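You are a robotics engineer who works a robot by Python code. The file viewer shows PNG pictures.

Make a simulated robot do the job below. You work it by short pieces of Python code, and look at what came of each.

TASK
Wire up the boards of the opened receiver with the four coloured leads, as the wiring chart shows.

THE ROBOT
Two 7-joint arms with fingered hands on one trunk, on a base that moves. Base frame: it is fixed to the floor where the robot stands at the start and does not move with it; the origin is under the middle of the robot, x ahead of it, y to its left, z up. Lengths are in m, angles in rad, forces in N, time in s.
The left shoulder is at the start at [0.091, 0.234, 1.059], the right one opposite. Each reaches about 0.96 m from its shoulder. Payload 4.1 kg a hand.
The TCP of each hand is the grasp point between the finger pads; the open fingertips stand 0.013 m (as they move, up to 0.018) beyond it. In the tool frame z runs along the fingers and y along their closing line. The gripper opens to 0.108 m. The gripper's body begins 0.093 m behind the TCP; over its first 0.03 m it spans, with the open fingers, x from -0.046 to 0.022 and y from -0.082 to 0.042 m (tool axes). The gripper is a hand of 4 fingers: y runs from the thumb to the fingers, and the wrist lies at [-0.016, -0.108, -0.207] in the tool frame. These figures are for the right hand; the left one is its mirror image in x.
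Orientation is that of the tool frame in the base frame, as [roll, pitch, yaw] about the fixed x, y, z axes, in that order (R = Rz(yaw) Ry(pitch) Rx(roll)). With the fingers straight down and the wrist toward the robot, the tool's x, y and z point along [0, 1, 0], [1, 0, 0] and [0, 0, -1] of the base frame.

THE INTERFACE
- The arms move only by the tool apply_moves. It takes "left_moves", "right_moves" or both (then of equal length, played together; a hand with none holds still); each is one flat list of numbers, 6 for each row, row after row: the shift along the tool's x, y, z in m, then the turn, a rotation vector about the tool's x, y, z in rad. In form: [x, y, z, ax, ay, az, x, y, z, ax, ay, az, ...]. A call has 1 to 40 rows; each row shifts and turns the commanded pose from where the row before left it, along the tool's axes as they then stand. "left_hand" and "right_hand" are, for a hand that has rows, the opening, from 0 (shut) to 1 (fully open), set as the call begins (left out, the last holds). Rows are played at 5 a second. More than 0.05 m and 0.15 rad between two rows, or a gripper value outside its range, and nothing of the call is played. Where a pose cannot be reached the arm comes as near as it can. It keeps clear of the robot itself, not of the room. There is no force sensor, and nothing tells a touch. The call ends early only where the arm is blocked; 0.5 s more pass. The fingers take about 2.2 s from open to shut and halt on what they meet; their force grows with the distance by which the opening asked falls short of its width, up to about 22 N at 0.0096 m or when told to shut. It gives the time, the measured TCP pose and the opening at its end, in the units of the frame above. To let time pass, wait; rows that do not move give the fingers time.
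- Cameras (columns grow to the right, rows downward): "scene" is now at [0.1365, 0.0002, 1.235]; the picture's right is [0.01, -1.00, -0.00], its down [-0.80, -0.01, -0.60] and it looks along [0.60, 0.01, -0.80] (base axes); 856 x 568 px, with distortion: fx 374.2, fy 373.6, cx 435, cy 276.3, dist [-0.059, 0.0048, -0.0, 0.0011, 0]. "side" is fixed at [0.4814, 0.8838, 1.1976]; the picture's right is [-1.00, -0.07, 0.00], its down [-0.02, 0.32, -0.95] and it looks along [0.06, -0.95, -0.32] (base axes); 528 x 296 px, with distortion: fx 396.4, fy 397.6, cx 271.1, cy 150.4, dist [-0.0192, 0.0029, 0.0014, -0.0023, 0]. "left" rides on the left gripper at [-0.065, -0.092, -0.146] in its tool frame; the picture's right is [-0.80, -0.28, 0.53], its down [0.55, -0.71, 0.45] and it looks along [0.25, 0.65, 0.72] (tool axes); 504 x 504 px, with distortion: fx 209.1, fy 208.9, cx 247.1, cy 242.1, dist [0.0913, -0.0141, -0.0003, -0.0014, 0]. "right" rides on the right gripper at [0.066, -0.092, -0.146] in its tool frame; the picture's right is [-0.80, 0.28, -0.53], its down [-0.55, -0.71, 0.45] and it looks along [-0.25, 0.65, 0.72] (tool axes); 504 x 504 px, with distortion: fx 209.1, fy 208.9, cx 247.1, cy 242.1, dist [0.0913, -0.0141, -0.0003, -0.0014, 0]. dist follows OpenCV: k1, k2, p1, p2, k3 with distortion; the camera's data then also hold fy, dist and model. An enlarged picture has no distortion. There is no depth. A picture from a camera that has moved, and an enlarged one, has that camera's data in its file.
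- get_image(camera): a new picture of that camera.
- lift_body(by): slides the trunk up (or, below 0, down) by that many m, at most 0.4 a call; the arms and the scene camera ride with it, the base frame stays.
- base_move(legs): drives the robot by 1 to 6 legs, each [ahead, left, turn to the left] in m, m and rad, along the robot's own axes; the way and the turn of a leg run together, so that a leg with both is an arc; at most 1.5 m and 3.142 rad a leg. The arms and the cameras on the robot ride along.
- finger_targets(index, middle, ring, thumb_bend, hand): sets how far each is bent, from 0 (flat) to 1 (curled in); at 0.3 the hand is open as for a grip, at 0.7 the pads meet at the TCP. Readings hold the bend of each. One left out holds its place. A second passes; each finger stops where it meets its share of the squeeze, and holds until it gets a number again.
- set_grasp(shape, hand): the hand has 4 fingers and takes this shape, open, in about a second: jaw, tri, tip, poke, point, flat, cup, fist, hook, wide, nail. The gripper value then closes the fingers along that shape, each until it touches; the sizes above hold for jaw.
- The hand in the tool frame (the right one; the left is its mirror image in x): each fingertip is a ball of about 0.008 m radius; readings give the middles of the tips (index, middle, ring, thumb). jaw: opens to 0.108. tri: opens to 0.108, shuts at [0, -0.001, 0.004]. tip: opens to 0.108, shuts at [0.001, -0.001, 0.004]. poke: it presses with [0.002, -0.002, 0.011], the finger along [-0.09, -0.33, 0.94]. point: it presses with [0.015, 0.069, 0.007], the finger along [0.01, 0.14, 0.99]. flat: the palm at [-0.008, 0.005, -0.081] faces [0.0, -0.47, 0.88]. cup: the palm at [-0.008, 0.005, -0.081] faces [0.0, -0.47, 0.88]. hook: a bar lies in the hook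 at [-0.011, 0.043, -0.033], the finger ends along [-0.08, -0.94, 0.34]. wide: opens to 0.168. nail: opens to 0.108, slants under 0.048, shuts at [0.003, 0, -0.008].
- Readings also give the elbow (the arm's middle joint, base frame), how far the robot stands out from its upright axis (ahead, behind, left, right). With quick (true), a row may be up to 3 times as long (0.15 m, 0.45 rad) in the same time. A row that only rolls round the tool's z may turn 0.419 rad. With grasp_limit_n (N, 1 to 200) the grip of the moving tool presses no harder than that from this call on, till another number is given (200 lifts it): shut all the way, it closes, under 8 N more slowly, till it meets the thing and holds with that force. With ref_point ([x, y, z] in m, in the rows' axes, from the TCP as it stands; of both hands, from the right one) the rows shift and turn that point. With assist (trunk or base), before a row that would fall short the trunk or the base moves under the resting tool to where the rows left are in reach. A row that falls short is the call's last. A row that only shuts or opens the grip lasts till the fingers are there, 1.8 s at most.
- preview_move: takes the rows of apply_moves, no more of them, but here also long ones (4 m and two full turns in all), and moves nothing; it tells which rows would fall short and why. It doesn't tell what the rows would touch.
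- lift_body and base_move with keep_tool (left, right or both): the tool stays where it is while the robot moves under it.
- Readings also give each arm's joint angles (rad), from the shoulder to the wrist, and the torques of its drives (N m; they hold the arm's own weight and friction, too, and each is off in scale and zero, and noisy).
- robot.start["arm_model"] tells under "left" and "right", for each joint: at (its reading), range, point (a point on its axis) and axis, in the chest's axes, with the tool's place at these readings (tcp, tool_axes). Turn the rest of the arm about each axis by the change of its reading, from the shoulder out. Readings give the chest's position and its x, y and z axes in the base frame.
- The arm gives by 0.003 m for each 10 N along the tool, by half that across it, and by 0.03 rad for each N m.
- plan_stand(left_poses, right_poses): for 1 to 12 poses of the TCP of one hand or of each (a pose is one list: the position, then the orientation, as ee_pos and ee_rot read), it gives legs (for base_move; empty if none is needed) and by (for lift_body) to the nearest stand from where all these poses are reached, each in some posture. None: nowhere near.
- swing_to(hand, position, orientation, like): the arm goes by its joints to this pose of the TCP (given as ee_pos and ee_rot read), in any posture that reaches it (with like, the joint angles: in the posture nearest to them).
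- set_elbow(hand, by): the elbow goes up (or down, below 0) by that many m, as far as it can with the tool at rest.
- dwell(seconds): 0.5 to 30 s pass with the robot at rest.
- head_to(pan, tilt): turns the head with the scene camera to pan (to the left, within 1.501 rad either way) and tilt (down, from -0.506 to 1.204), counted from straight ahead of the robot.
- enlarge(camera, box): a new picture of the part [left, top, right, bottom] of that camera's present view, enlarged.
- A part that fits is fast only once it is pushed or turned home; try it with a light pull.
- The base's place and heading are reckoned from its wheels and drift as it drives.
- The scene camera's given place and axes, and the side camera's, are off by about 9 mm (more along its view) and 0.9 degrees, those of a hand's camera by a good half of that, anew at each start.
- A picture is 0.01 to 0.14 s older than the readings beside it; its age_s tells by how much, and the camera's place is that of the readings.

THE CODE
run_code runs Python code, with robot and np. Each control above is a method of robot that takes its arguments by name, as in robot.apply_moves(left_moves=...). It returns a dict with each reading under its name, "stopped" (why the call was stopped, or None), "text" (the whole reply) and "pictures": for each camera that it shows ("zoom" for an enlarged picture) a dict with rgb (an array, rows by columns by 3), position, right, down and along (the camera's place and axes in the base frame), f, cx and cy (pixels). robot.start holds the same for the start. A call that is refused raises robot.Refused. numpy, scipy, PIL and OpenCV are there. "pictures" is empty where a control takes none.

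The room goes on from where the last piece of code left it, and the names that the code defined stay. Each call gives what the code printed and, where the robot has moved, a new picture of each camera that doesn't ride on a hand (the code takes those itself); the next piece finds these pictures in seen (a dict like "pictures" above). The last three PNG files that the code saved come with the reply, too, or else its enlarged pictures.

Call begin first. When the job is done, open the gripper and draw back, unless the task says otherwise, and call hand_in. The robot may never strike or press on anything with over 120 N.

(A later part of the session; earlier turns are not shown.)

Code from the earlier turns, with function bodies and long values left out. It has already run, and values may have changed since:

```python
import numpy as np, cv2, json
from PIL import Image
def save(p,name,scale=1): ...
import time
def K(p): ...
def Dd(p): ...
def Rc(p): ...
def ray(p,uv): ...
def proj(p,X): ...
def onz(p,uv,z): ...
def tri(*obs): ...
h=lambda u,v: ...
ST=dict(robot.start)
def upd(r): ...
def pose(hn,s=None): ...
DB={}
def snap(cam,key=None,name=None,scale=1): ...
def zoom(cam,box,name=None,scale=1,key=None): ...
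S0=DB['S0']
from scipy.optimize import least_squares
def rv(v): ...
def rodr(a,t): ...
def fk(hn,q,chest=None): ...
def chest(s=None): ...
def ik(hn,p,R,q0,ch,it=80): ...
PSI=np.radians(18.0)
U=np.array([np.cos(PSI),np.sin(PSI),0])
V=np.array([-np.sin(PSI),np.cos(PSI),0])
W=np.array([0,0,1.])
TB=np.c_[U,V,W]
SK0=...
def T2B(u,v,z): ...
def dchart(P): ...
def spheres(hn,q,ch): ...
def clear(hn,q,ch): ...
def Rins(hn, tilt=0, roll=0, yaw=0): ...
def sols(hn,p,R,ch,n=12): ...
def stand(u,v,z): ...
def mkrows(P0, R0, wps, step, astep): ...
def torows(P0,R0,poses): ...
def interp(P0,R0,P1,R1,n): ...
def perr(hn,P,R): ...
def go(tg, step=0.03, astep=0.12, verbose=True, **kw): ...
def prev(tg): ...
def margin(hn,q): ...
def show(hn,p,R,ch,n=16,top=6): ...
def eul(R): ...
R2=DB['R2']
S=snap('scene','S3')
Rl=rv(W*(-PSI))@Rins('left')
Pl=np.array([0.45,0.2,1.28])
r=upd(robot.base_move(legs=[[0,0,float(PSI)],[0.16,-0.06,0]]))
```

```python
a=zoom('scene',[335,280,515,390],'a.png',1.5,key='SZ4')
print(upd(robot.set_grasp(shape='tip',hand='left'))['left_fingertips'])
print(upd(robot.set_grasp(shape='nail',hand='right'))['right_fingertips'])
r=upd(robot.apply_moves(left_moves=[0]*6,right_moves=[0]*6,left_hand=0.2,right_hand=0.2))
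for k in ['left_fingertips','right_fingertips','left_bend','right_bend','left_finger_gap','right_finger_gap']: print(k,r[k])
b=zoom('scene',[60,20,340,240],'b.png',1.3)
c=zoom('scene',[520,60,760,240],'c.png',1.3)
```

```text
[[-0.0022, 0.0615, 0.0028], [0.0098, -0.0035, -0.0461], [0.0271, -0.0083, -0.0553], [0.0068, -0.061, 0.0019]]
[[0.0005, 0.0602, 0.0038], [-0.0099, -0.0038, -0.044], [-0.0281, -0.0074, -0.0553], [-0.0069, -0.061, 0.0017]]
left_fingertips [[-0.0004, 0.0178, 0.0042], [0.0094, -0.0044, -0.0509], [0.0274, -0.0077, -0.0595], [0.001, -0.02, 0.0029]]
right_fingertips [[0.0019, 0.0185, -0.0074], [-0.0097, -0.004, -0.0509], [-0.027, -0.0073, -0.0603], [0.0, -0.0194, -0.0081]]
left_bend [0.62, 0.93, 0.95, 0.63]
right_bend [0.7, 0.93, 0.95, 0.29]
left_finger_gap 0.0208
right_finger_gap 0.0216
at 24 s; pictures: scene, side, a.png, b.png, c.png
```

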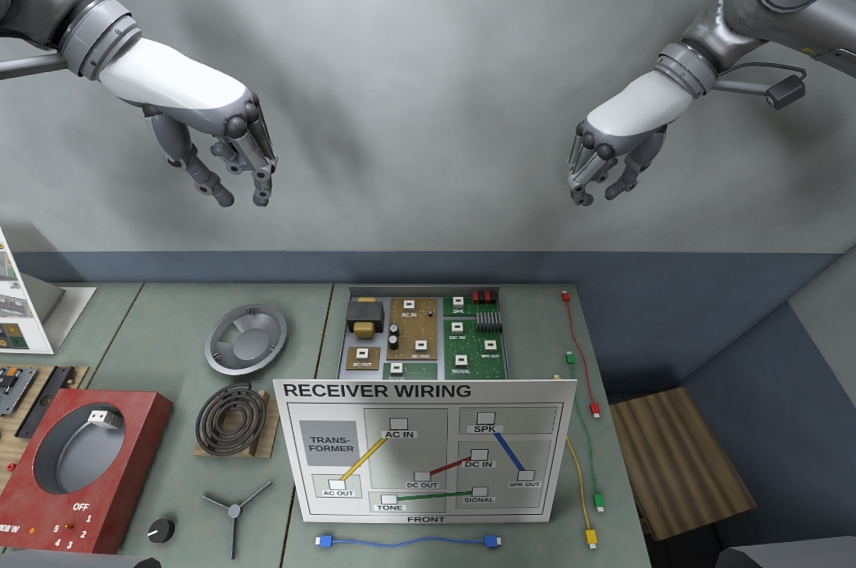

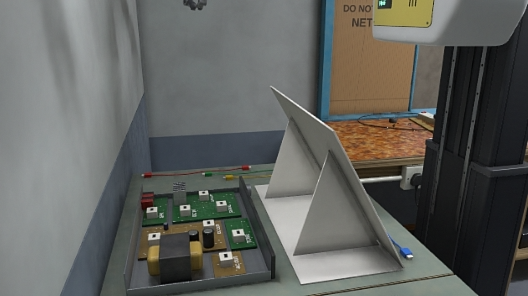

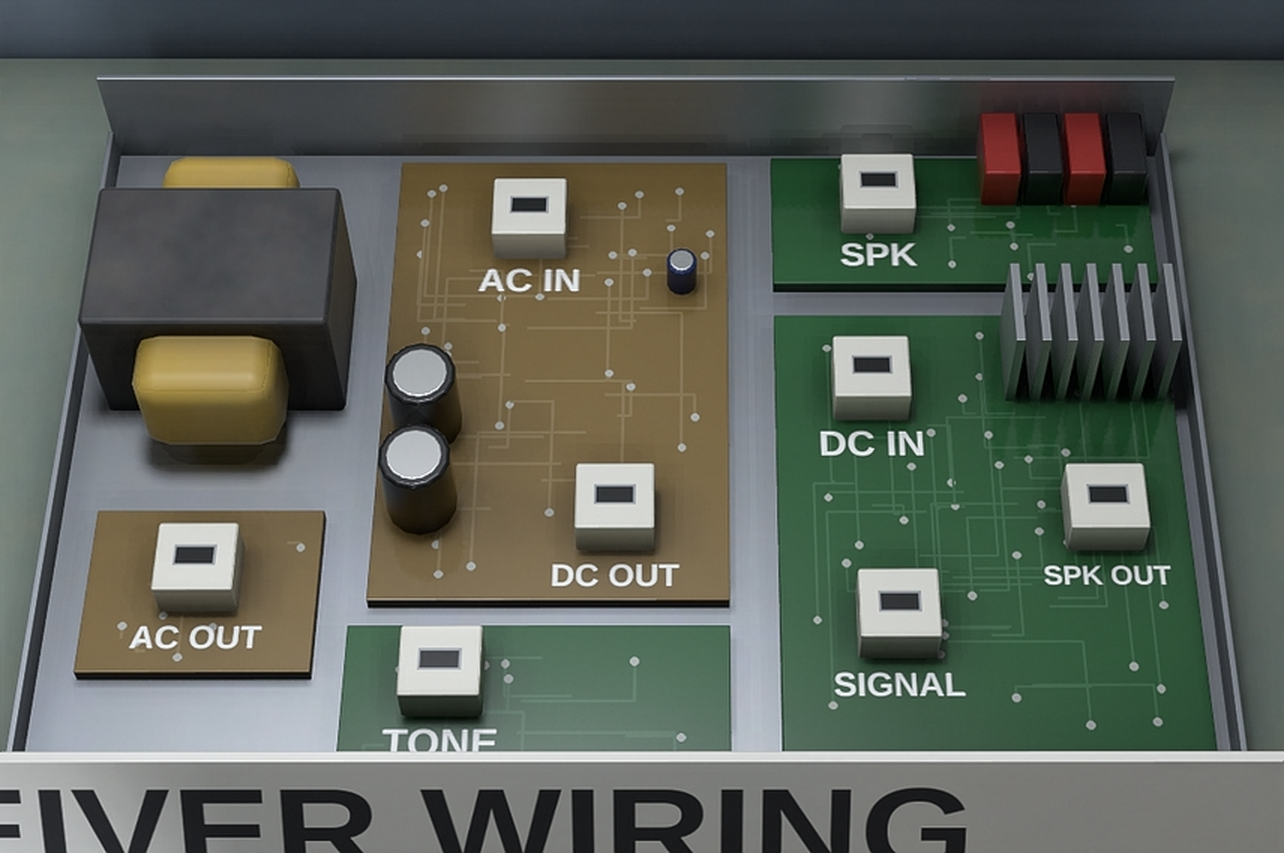

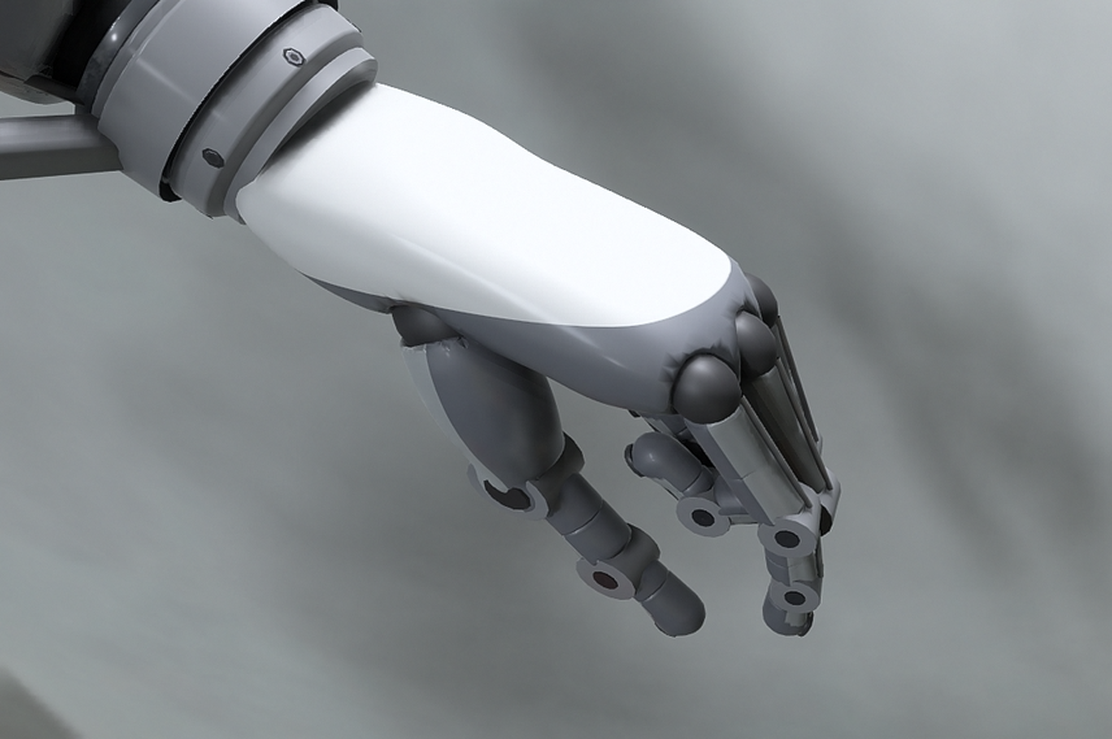

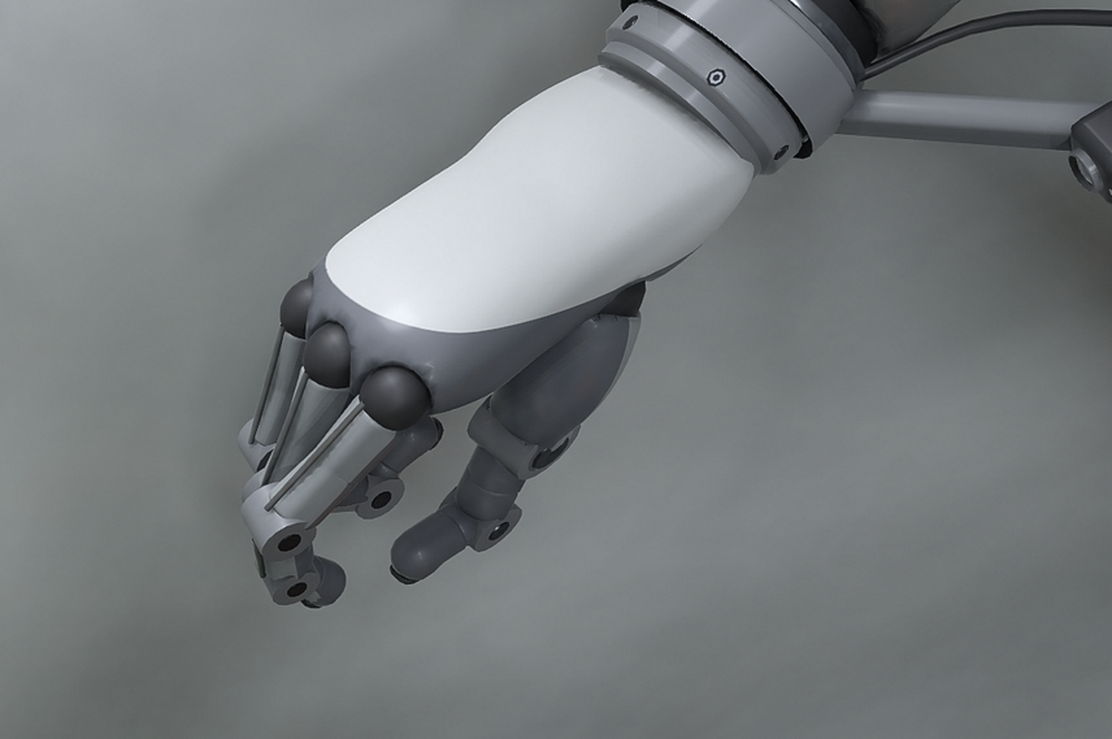

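```python
SK={k:np.r_[v,0.804] for k,v in SK0.items()}
CAL={c:np.zeros(6) for c in('left','right','scene','side')}
def corr(p):
    q=dict(p); c=CAL[p['cam']]; R=Rc(p); R2=R@rv(c[3:]); q['position']=np.array(p['position'])+R@c[:3]
    q['right'],q['down'],q['along']=R2.T; return q
SZ={'scene':(856,568),'side':(528,296),'left':(504,504),'right':(504,504)}
def zoomat(cam,X,base=None,mag=6,**kw):
    base=base or snap(cam)
    uv=proj(corr(base),X)[0]; w,hh=SZ[cam]; bw,bh=w/mag,hh/mag
    if not(0<uv[0]<w and 0<uv[1]<hh): return None
    l=np.clip(uv[0]-bw/2,0,w-bw);t=np.clip(uv[1]-bh/2,0,hh-bh)
    return zoom(cam,[l,t,l+bw,t+bh],**kw)
def findslot(p,X,tol=0.02):
    pc=corr(p); g=cv2.GaussianBlur(cv2.cvtColor(p['rgb'],cv2.COLOR_RGB2GRAY),(0,0),0.8).astype(float)
    uv=proj(pc,X)[0]; H,Wd=g.shape
    if not(5<uv[0]<Wd-5 and 5<uv[1]<H-5): return None
    quad=lambda a,b:proj(pc,[X+U*i*a+V*j*b for i,j in[(-1,-1),(-1,1),(1,1),(1,-1)]])
    area=cv2.contourArea(quad(0.003,0.0068).astype(np.float32)); sc=p['f']/np.linalg.norm(X-pc['position'])
    r=int(sc*(tol+0.015)); x0,y0=max(0,int(uv[0])-r),max(0,int(uv[1])-r); sub=g[y0:int(uv[1])+r,x0:int(uv[0])+r]
    hi=np.percentile(sub,97); th=0.6*hi
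    n,lab,st,cen=cv2.connectedComponentsWithStats((sub<th).astype(np.uint8),connectivity=4); best=None
    for i in range(1,n):
        x,y,w,hh,a=st[i]
        if x==0 or y==0 or x+w==sub.shape[1] or y+hh==sub.shape[0]: continue
        if not 0.45*area<a<1.7*area: continue
        m=(lab==i).astype(np.uint8); k=max(2,int(round(sc*0.0012)))
        md=cv2.dilate(m,np.ones((2*k+1,2*k+1),np.uint8))>0; ring=(cv2.dilate(md.astype(np.uint8),np.ones((3,3),np.uint8))>0)&~md
        wh=np.median(sub[ring])
        if wh<0.8*hi: continue
        lo=np.percentile(sub[m>0],20); wt=np.clip((0.9*wh-sub)/(0.9*wh-0.5*(lo+wh)),0,1)*md
        yy,xx=np.mgrid[:sub.shape[0],:sub.shape[1]]; c=np.array([(wt*xx).sum(),(wt*yy).sum()])/wt.sum()+[x0,y0]
        d=np.linalg.norm(c-uv)/sc
        if d<tol and(best is None or d<best[0]): best=(d,c)
    return None if best is None else best[1]
def nrm(p,uv): return cv2.undistortPointsIter(np.array([[uv]],float),K(p),Dd(p),None,None,(3,100,1e-9))[0,0]
VIEWS=[]
def slotview(cam,tol=0.025,store=True,keys=None,mag=6):
    base=snap(cam); ob={}; tiles=[]; zs=[]
    for k in(keys or SK):
        X=SK[k]; z=None
        for zz in zs:
            uv=proj(corr(zz),X)[0]; m=zz['f']/np.linalg.norm(X-zz['position'])*(0.015+tol*0.6)
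            if m<uv[0]<zz['rgb'].shape[1]-m and m<uv[1]<zz['rgb'].shape[0]-m: z=zz
        if z is None:
            z=zoomat(cam,X,base,mag)
            if z is None: continue
            zs.append(z)
        c=findslot(z,X,tol)
        uv=c if c is not None else proj(corr(z),X)[0]
        s=z['f']/np.linalg.norm(X-z['position'])*0.05/120
        M=np.array([[1/s,0,60-uv[0]/s],[0,1/s,60-uv[1]/s]]); t=cv2.warpAffine(z['rgb'],M,(120,120))
        if c is not None: ob[k]=nrm(z,c); cv2.drawMarker(t,(60,60),(255,0,0),cv2.MARKER_CROSS,7,1)
        cv2.putText(t,k,(2,12),0,0.45,(255,255,0),1); tiles.append(t)
    v=dict(cam=cam,P=np.array(base['position']),R=Rc(base),ob=ob,st=base['st'],base=base)
    if store: VIEWS.append(v)
    while len(tiles)<8: tiles.append(np.zeros((120,120,3),np.uint8))
    v['strip']=np.hstack(tiles); return v
t0=time.time()
vs=[slotview(c) for c in('scene','side','left','right')]
Image.fromarray(np.vstack([v['strip'] for v in vs])).save('a.png'); print(time.time()-t0,[len(v['ob']) for v in vs])
```

```text
26.37523651123047 [8, 8, 7, 5]
at 24 s; pictures: a.png
```

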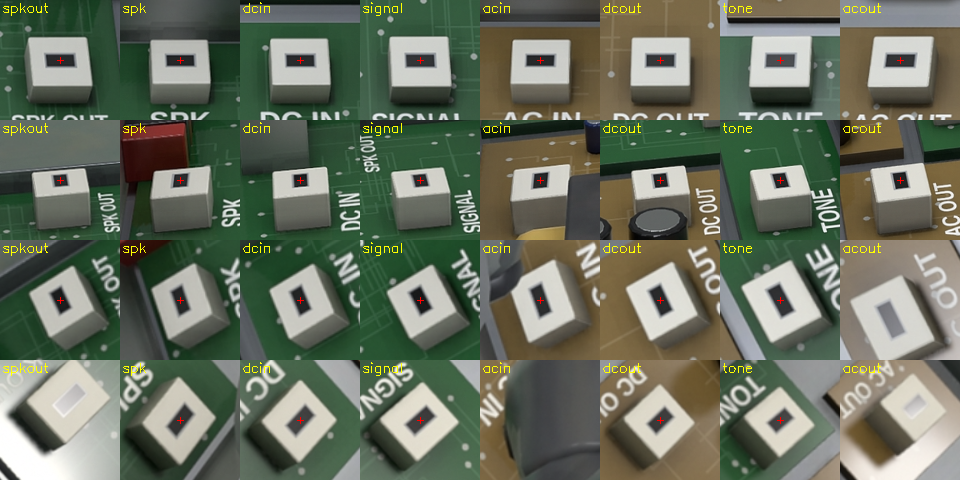

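```python
def predict(hn,P,R,n=8):
    p,r=pose(hn); q=np.array(ST[hn+'_joint angles']); ch=chest(); worst=np.array([9,9,9.]); okall=True
    for Pi,Ri in interp(p,r,P,R,n):
        q,ok=ik(hn,Pi,Ri,q,ch); okall&=ok; worst=np.minimum(worst,clear(hn,q,ch))
    return worst,okall,q
def sgo(tg,minc=0.03,**kw):
    for hn,(P,R) in tg.items():
        w,ok,q=predict(hn,P,R)
        if w[:2].min()<minc: print('UNSAFE',hn,w,ok,q.round(2)); return None
    k2={hn+'_moves':torows(*pose(hn),[(P,R)]) for hn,(P,R) in tg.items()}
    r=robot.preview_move(**k2)
    if 'every row is in reach' not in r['text']: print(r['text']); return None
    return go(tg,**kw)
def Rgen(hn,tilt=0,roll=0,yaw=0):
    return rv(W*np.radians(yaw))@rv(U*np.radians(roll))@rv(V*np.radians(tilt))@Rins(hn)
def goT(hn,u,v,z,tilt=0,roll=0,yaw=0,**kw): return sgo({hn:(T2B(u,v,z),Rgen(hn,tilt,roll,yaw))},**kw)
vs=[]
for a in [(0.68,-0.14,1.10,0,0,0),(0.70,-0.05,1.02,0,-15,0),(0.70,-0.12,1.0,-15,-10,-35),(0.68,-0.16,0.96,10,0,15)]:
    r=goT('right',*a)
    if r is None: break
    vs.append(slotview('right'))
Image.fromarray(np.vstack([v['strip'] for v in vs])).save('a.png'); save(vs[-1]['base'],'r.png',2)
```

```text
right err mm [0.2 3.  0.2] deg [-0.15  0.34  0.03] clear [0.175 0.132 0.354] q [1.124, 1.016, -1.098, 2.192, 1.588, -0.97, -0.236] chz 1.3471
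right err mm [-1.7  0.3 -0.2] deg [0.01 0.11 0.02] clear [0.152 0.114 0.268] q [1.22, 0.648, -1.307, 1.953, 1.337, -1.129, -0.044] chz 1.3481
right err mm [ 1.1 -0.3  1.8] deg [ 0.4  -0.41  0.07] clear [0.081 0.122 0.254] q [1.004, 0.775, -1.347, 2.197, 0.621, -1.269, 0.632] chz 1.3487
right err mm [ 1.2 -2.5 -2.7] deg [-0.19  0.15  0.06] clear [0.141 0.069 0.209] q [1.079, 0.859, -1.295, 1.812, 1.881, -1.018, -0.827] chz 1.3483
at 32 s; pictures: scene, side, a.png, r.png
```

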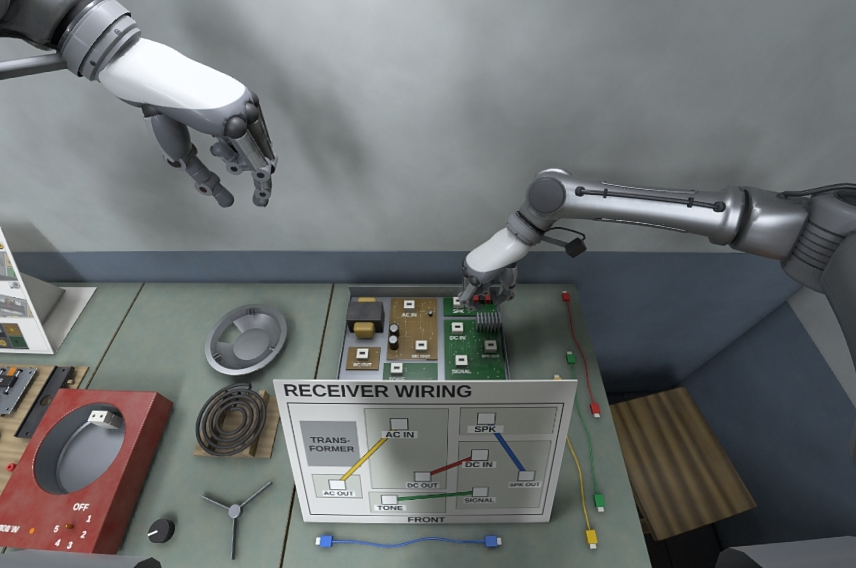

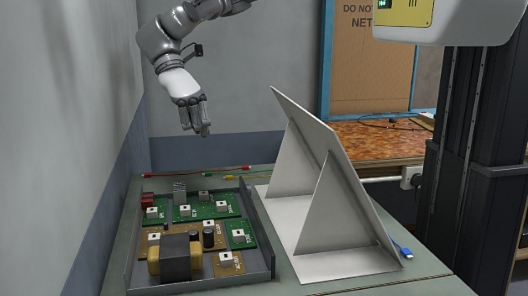

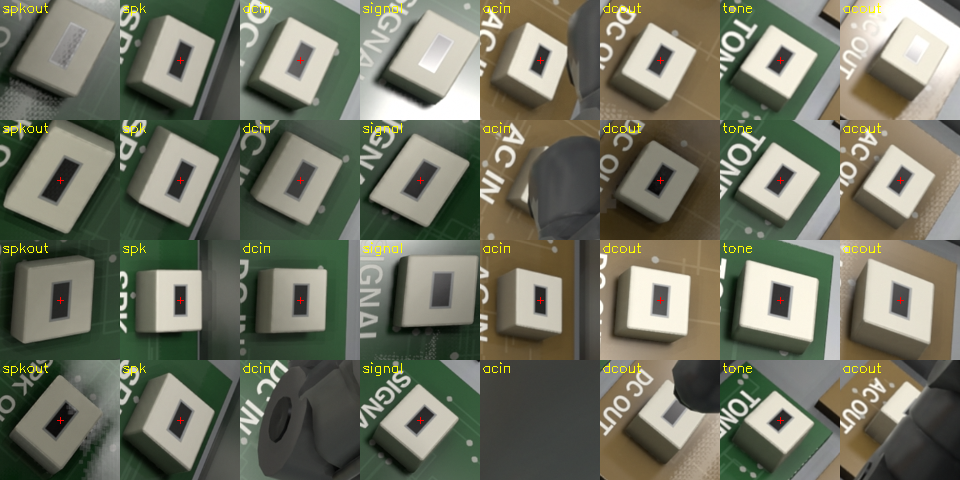

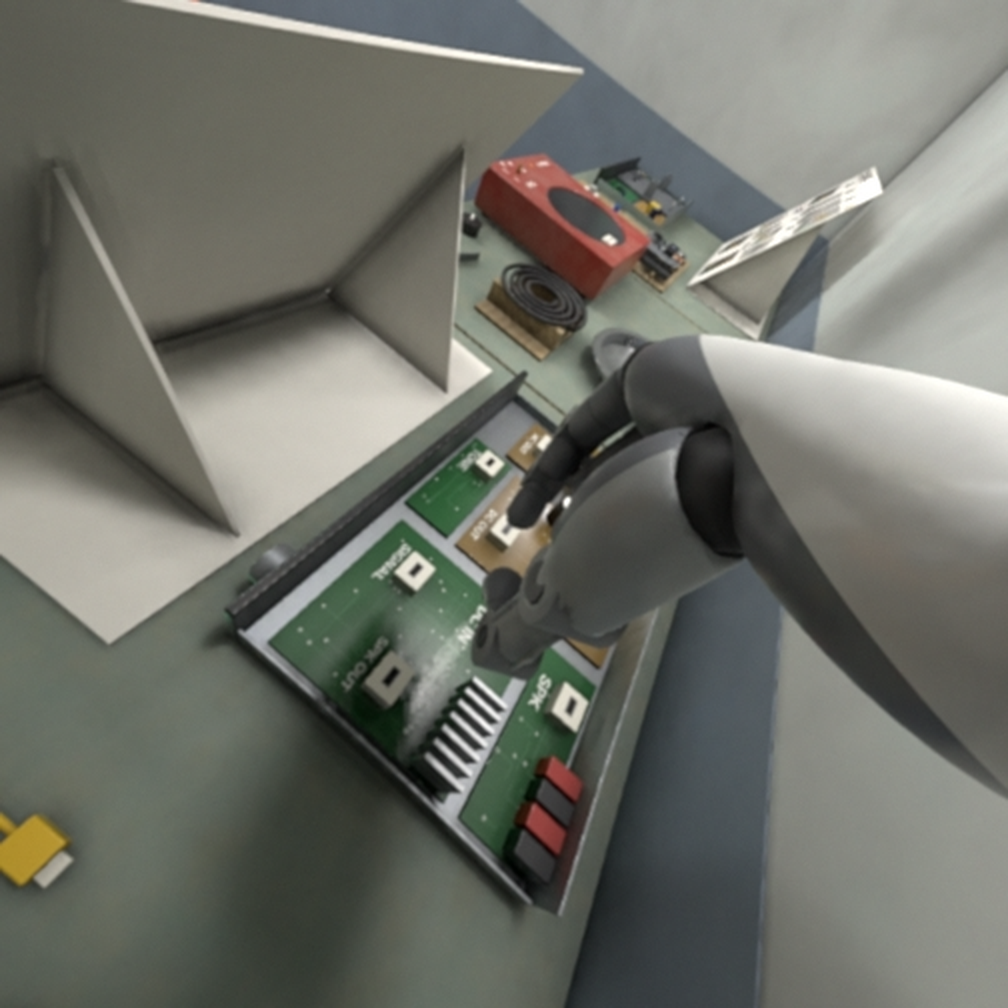

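```python
vs=[]
for a in [(0.72,-0.13,0.92,-15,0,0),(0.72,-0.13,0.98,-10,-25,10),(0.68,-0.2,1.0,15,-5,-20),(0.66,-0.25,1.0,0,15,0),(0.66,-0.25,1.08,10,0,35)]:
    r=goT('right',*a)
    if r is None: continue
    vs.append(slotview('right'))
goT('right',0.6,-0.36,1.15)
for a in [(0.68,0.10,1.15,0,0,0),(0.68,0.0,1.05,0,15,0),(0.70,0.03,1.0,-15,10,35),(0.68,0.06,0.96,10,0,-15)]:
    r=goT('left',*a)
    if r is None: continue
    vs.append(slotview('left'))
Image.fromarray(np.vstack([v['strip'] for v in vs])).save('a.png'); save(vs[-1]['base'],'r.png',2)
```

```text
right err mm [-0.8 -0.4  0.8] deg [-0.09  0.1  -0.23] clear [0.083 0.122 0.174] q [0.887, 0.86, -1.356, 1.993, 0.932, -0.665, -0.246] chz 1.3492
right err mm [0.2 0.9 0.3] deg [ 0.04 -0.46 -0.15] clear [0.125 0.122 0.22 ] q [1.222, 0.747, -1.471, 2.007, 1.162, -1.114, -0.265] chz 1.3483
right err mm [ 0.8 -1.4 -0.2] deg [ 0.23  0.48 -0.03] clear [0.137 0.111 0.245] q [1.016, 1.066, -1.243, 2.044, 1.606, -0.855, -0.073] chz 1.347
right err mm [ 2.2  0.9 -1.1] deg [-0.07 -0.34  0.08] clear [0.129 0.151 0.241] q [0.754, 1.229, -1.012, 2.073, 1.977, -0.73, -0.963] chz 1.347
right err mm [-2.8  0.3  1.3] deg [-0.04  0.21  0.25] clear [0.147 0.065 0.331] q [1.131, 1.049, -1.07, 1.916, 2.124, -1.442, -1.091] chz 1.3459
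right err mm [-0.9 -0.8 -0.7] deg [ 0.2  -0.34 -0.32] clear [0.175 0.215 0.405] q [0.918, 1.674, -0.906, 2.316, 2.159, -0.951, -0.857] chz 1.355
left err mm [ 1.5 -0.4 -0.5] deg [-0.15  0.11 -0.01] clear [0.206 0.131 0.376] q [0.784, 0.955, -0.464, 2.183, 1.688, -1.447, -0.367] chz 1.3448
left err mm [ 0.2 -0.7 -0.1] deg [ 0.1  -0.17  0.11] clear [0.139 0.132 0.296] q [0.902, 0.668, -0.866, 2.108, 1.276, -1.524, -0.157] chz 1.3447
left err mm [-0.6  2.   1.9] deg [-0.1  -0.15 -0.3 ] clear [0.076 0.124 0.25 ] q [0.67, 0.665, -0.946, 2.218, 0.588, -1.497, 0.286] chz 1.3452
left err mm [ 1.4  0.3 -3.4] deg [-0.02  0.27  0.22] clear [0.136 0.067 0.206] q [0.764, 0.756, -0.841, 1.815, 1.658, -1.377, -0.791] chz 1.3452
at 49 s; pictures: scene, side, a.png, r.png
```

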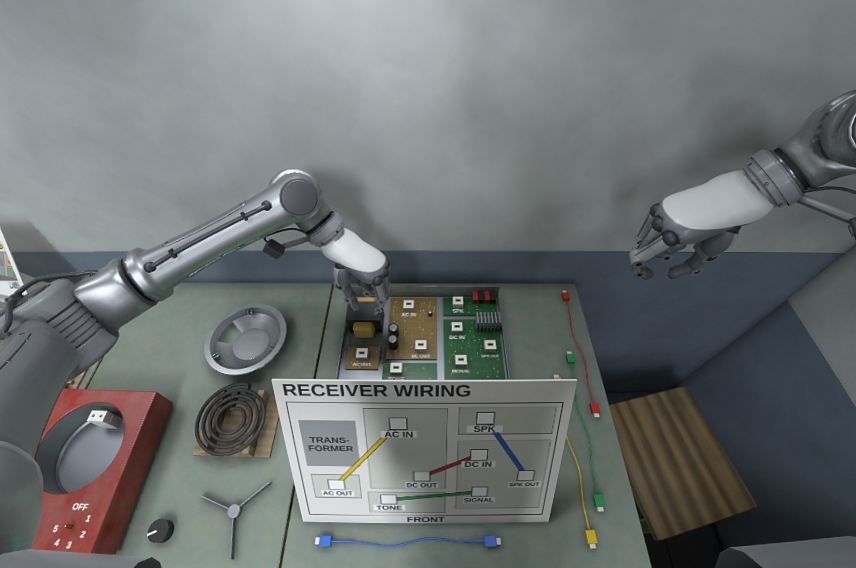

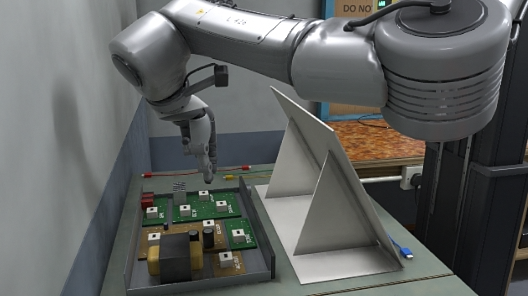

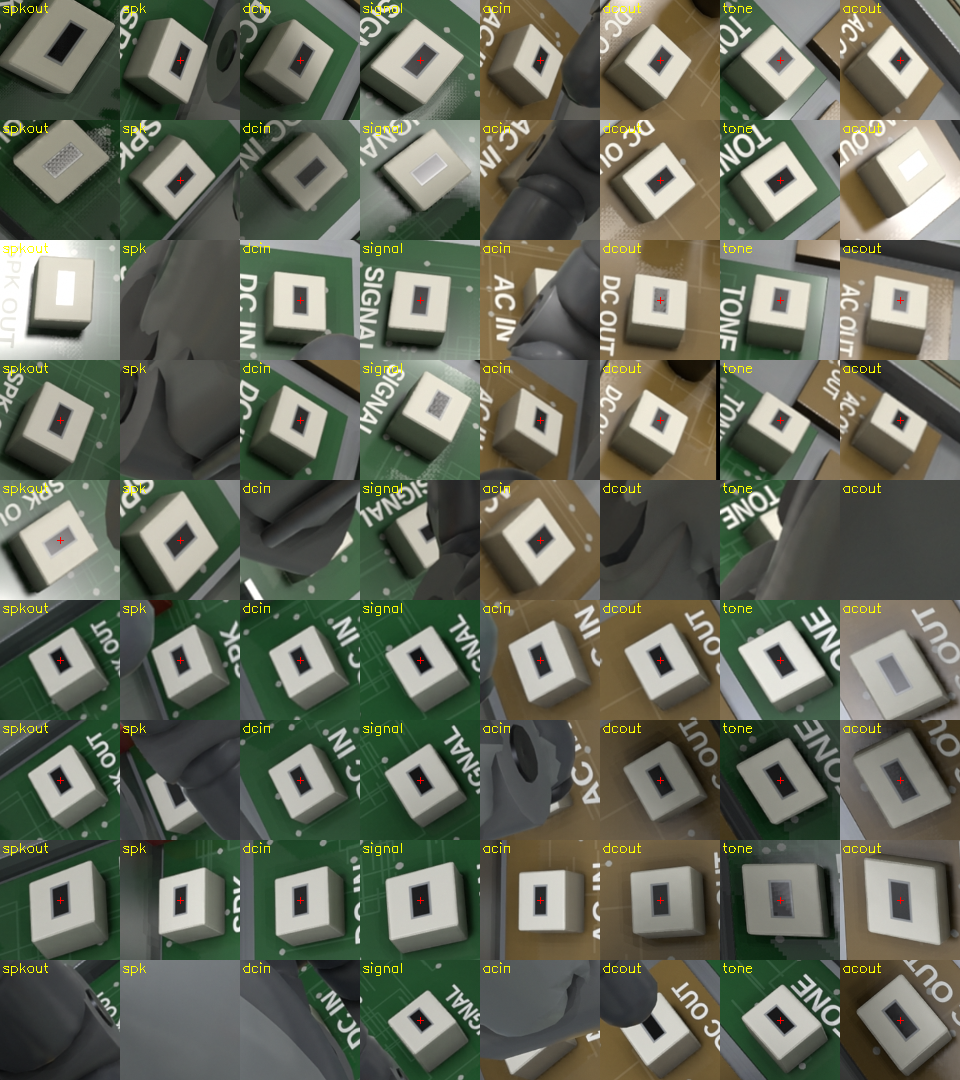

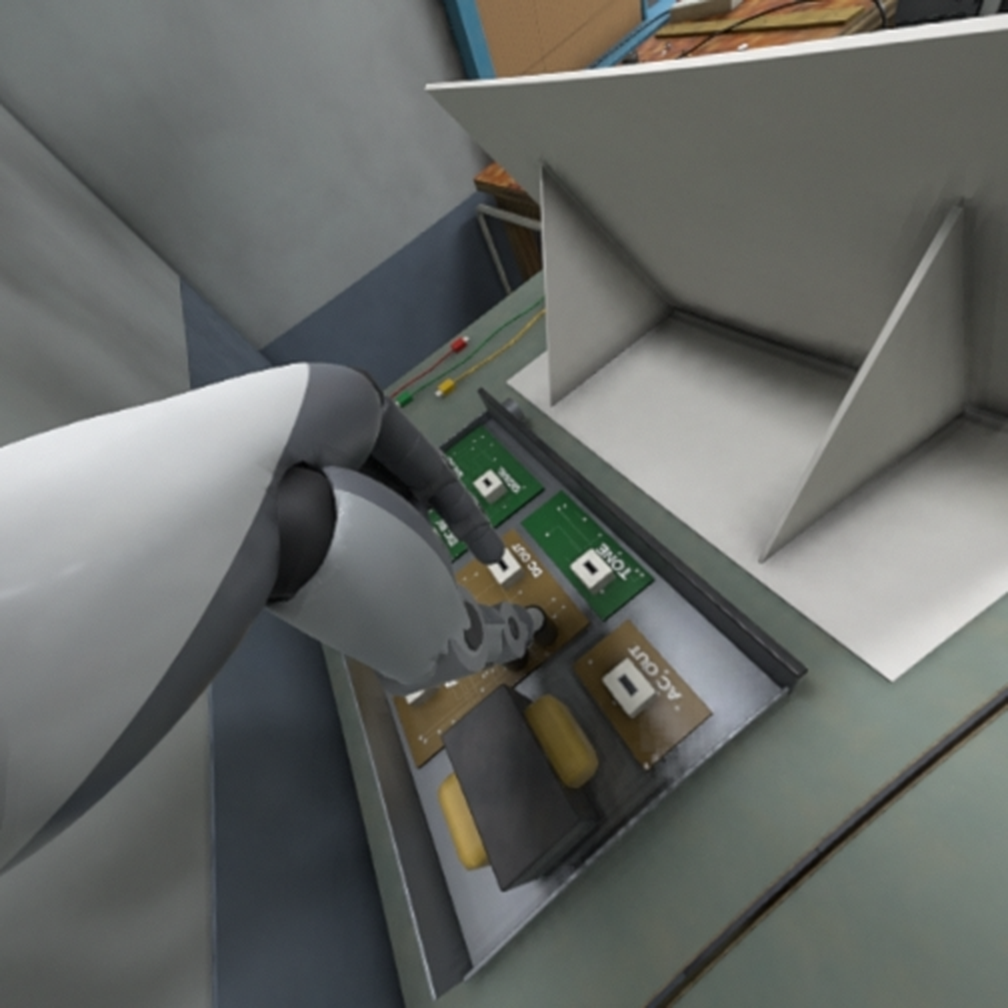

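```python
vs=[]
for a in [(0.70,0.02,0.93,-10,0,0),(0.72,0.02,0.99,-10,25,-10),(0.68,0.10,1.0,15,5,20),(0.66,0.15,1.0,0,-15,0),(0.66,0.15,1.08,10,0,-35)]:
    r=goT('left',*a,verbose=False)
    if r is None: continue
    vs.append(slotview('left'))
goT('left',0.6,0.22,1.2)
vs.append(slotview('scene'))
Image.fromarray(np.vstack([v['strip'] for v in vs])).save('a.png')
def BA(views,sp=0.0006,sr=0.002,spx=0.0004):
    ks=list(SK); cams=['left','right','scene','side']
    x0=np.r_[np.concatenate([SK[k] for k in ks]),np.concatenate([CAL[c] for c in cams]),np.zeros(6*len(views))]
    def res(x,split=False):
        X=dict(zip(ks,x[:24].reshape(8,3)));C=dict(zip(cams,x[24:48].reshape(4,6)));N=x[48:].reshape(-1,6);out=[];pr=[]
        for v,n in zip(views,N):
            c=C[v['cam']];P=v['P']+v['R']@c[:3];R=v['R']@rv(c[3:])
            if v['cam'] in('left','right'):
                tp=np.array(v['st'][v['cam']+'_ee_pos']);Rn=rv(n[3:]);P=tp+Rn@(P-tp)+n[:3];R=Rn@R
            else: P=P+n[:3];R=rv(n[3:])@R
            for k,o in v['ob'].items():
                Y=(X[k]-P)@R; out+=list((Y[:2]/Y[2]-o)/(spx if v['cam'] in('left','right') else spx/2))
            pr+=list(n[:3]/sp)+list(n[3:]/sr)
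        for c in cams: s=0.6 if c in('left','right') else 1.5; pr+=list(C[c][:3]/(0.007*s))+list(C[c][3:]/(0.012*s))
        zs=np.array([X[k][2] for k in ks])
        if split: return np.array(out),X,C,N
        return np.r_[out,pr]
    s=least_squares(res,x0,loss='soft_l1',x_scale=0.001,max_nfev=30); o,X,C,N=res(s.x,True)
    cov=np.linalg.inv(s.jac.T@s.jac)
    return o,X,C,N,np.sqrt(np.diag(cov))
o,X,C,N,sd=BA(VIEWS)
print('rms',np.sqrt((o**2).mean()),np.abs(o).max())
for k in X: print(k,X[k]@TB)
for i,c in enumerate(C): print(c,C[c][:3]*1000,np.degrees(C[c][3:]),'sd',sd[24+6*i:27+6*i]*1000,np.degrees(sd[27+6*i:30+6*i]))
for v,n in zip(VIEWS,N): print(v['cam'],len(v['ob']),(n[:3]@TB*1000).round(1),(n[3:]@TB*1000).round(1))
```

```text
left err mm [-0.9  1.9 -1.8] deg [-0.21  0.17  0.33] clear [0.203 0.215 0.453] q [0.539, 1.433, -0.194, 2.314, 2.087, -1.318, -0.583] chz 1.3477
rms 0.39606425450305177 3.100003229213194
spkout [ 0.6794 -0.1871  0.8076]
spk [ 0.7954 -0.1236  0.8076]
dcin [ 0.7254 -0.1177  0.8076]
signal [ 0.6452 -0.1215  0.8077]
acin [ 0.787  -0.0083  0.8076]
dcout [ 0.6814 -0.0368  0.8076]
tone [0.6291 0.0139 0.8076]
acout [0.6631 0.0885 0.8076]
left [-1.8932 -0.3786  3.9614] [ 0.7874  0.2181 -0.1206] sd [0.8819 0.9018 0.9499] [0.0992 0.1038 0.1212]
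right [-3.7174  5.1443  1.4698] [-0.2106 -0.1925 -0.1023] sd [0.9233 0.9889 0.8998] [0.1003 0.1052 0.1182]
scene [-6.4539  0.3745  8.5372] [-0.4616  1.0347  0.5482] sd [2.258  2.0122 1.5815] [0.1571 0.1681 0.1475]
side [-1.9446 -3.1008  0.9335] [ 0.2867 -0.1346 -0.5103] sd [1.9567 1.8746 1.7909] [0.1603 0.1691 0.164 ]
scene 8 [ 0.1  0.  -0. ] [ 0.   0.1 -0.2]
side 8 [ 0. -0.  0.] [-0.   0.1  0.1]
left 7 [-0.1  0.1  0. ] [0.1 0.9 0.1]
right 5 [-0.1  0.  -0. ] [ 0.3  0.8 -0.9]
right 5 [-0.3  0.2 -0.2] [0.6 1.2 0.6]
right 7 [-0.2  1.1 -0.7] [0.5 0.5 0.3]
right 7 [-0.1 -0.7 -0.3] [-0.1  0.5 -1.6]
right 4 [-0.6  0.6  0.8] [ 1.6 -0.2  1.4]
right 7 [ 0.4 -0.4  0.5] [-1.1  0.7 -0.3]
right 3 [ 0.8 -0.3  0.7] [-0.4 -1.3  1. ]
right 5 [0.7 0.2 0.2] [ 0.7 -0.8 -0.6]
right 6 [-0.1 -0.4 -0.6] [-1.5 -1.2 -1. ]
right 3 [-0.3 -0.8 -0.1] [-0.2 -0.1  0.4]
left 7 [-0.2 -0.1 -0. ] [-0.4  0.5 -2.4]
left 6 [ 0.  -0.1 -1.1] [0.5 0.1 0.1]
left 8 [-0.1  0.8 -0.2] [2.6 0.5 1.7]
left 3 [ 0.5 -0.  -0.1] [-0.  -0.7  1.3]
left 6 [-0.3  0.5  0.7] [0.3 0.5 0.5]
left 7 [ 0.2 -0.1 -0.2] [-0.1 -0.1  0.3]
left 6 [ 0.9 -0.4  0.1] [-0.9 -1.8 -1.6]
left 6 [-0.6 -0.4  0.2] [-2.4  1.5 -1.2]
left 4 [-0.1 -0.   0.3] [-1.  -0.2  0.6]
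scene 8 [-0.1 -0.   0. ] [-0.1 -0.   0. ]
at 60 s; pictures: scene, side, a.png
```

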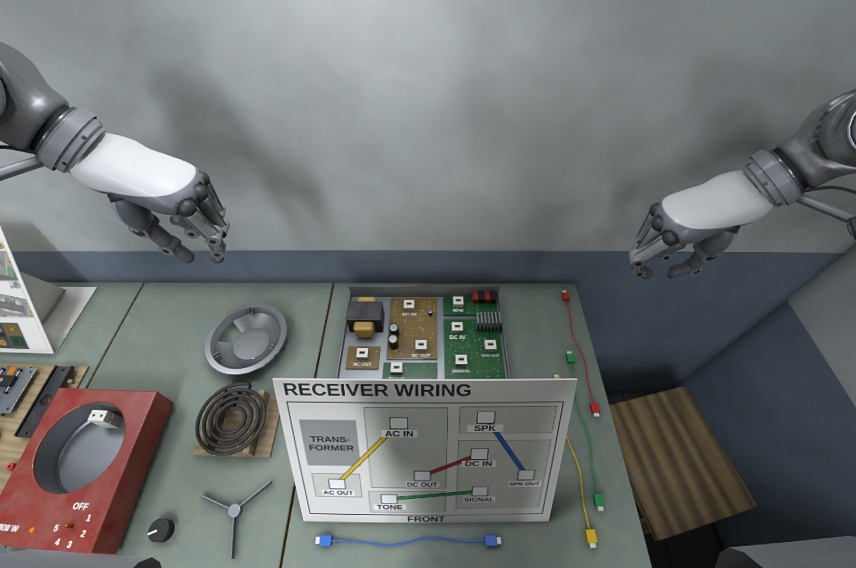

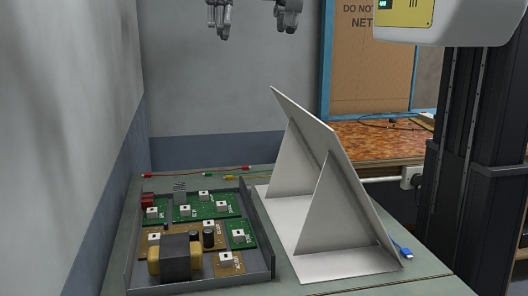

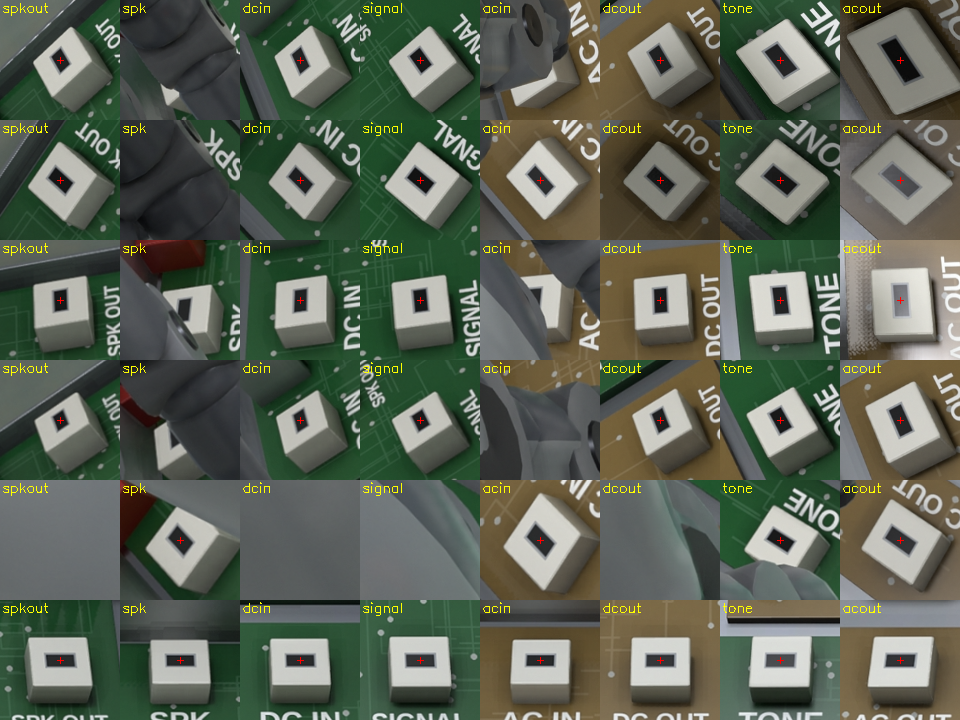

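```python
for c in C: CAL[c]=C[c].copy()
for k in X: SK[k]=X[k].copy()
import pickle
pickle.dump((CAL,SK),open('cal.pkl','wb'))
def ortho(p,Cn,ex,ey,half,res=0.0001,grid=0.005,pc=None):
    pc=pc or corr(p); n=int(2*half/res); a=(np.arange(n)-(n-1)/2)*res
    A,B=np.meshgrid(a,a); Xw=Cn+A.reshape(-1,1)*ex+B.reshape(-1,1)*ey
    uv=proj(pc,Xw).astype(np.float32).reshape(n,n,2); im=cv2.remap(p['rgb'],uv[...,0],uv[...,1],cv2.INTER_CUBIC)
    if grid:
        m=int(half/grid)
        for i in range(-m,m+1):
            for j in range(-m,m+1):
                x,y=int(round((n-1)/2+i*grid/res)),int(round((n-1)/2+j*grid/res)); cv2.circle(im,(x,y),1 if(i or j) else 3,(255,0,255),-1)
    return im
Sb=snap('scene'); Db=snap('side')
ims=[ortho(zoomat('scene',SK[k],Sb),SK[k],-V,-U,0.02) for k in('dcout','spk','acout')]
ims2=[ortho(zoomat('side',SK[k],Db),SK[k],-V,-U,0.02) for k in('dcout','tone','acout')]
Image.fromarray(np.vstack([np.hstack(ims),np.hstack(ims2)])).save('a.png')
z=zoom('scene',[335,280,515,390]); Image.fromarray(ortho(z,T2B(0.72,-0.05,0.7905),-V,-U,0.19,0.0003,0.02)).save('b.png')
goT('right',0.60,-0.40,0.90)
Rb=snap('right','R5','r.png',2)
```

```text
right err mm [-0.2 -2.   2. ] deg [0.03 0.11 0.08] clear [0.143 0.212 0.156] q [0.604, 1.401, -1.131, 2.032, 1.871, -0.731, -1.152] chz 1.3453
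at 62 s; pictures: scene, side, a.png, b.png, r.png
```

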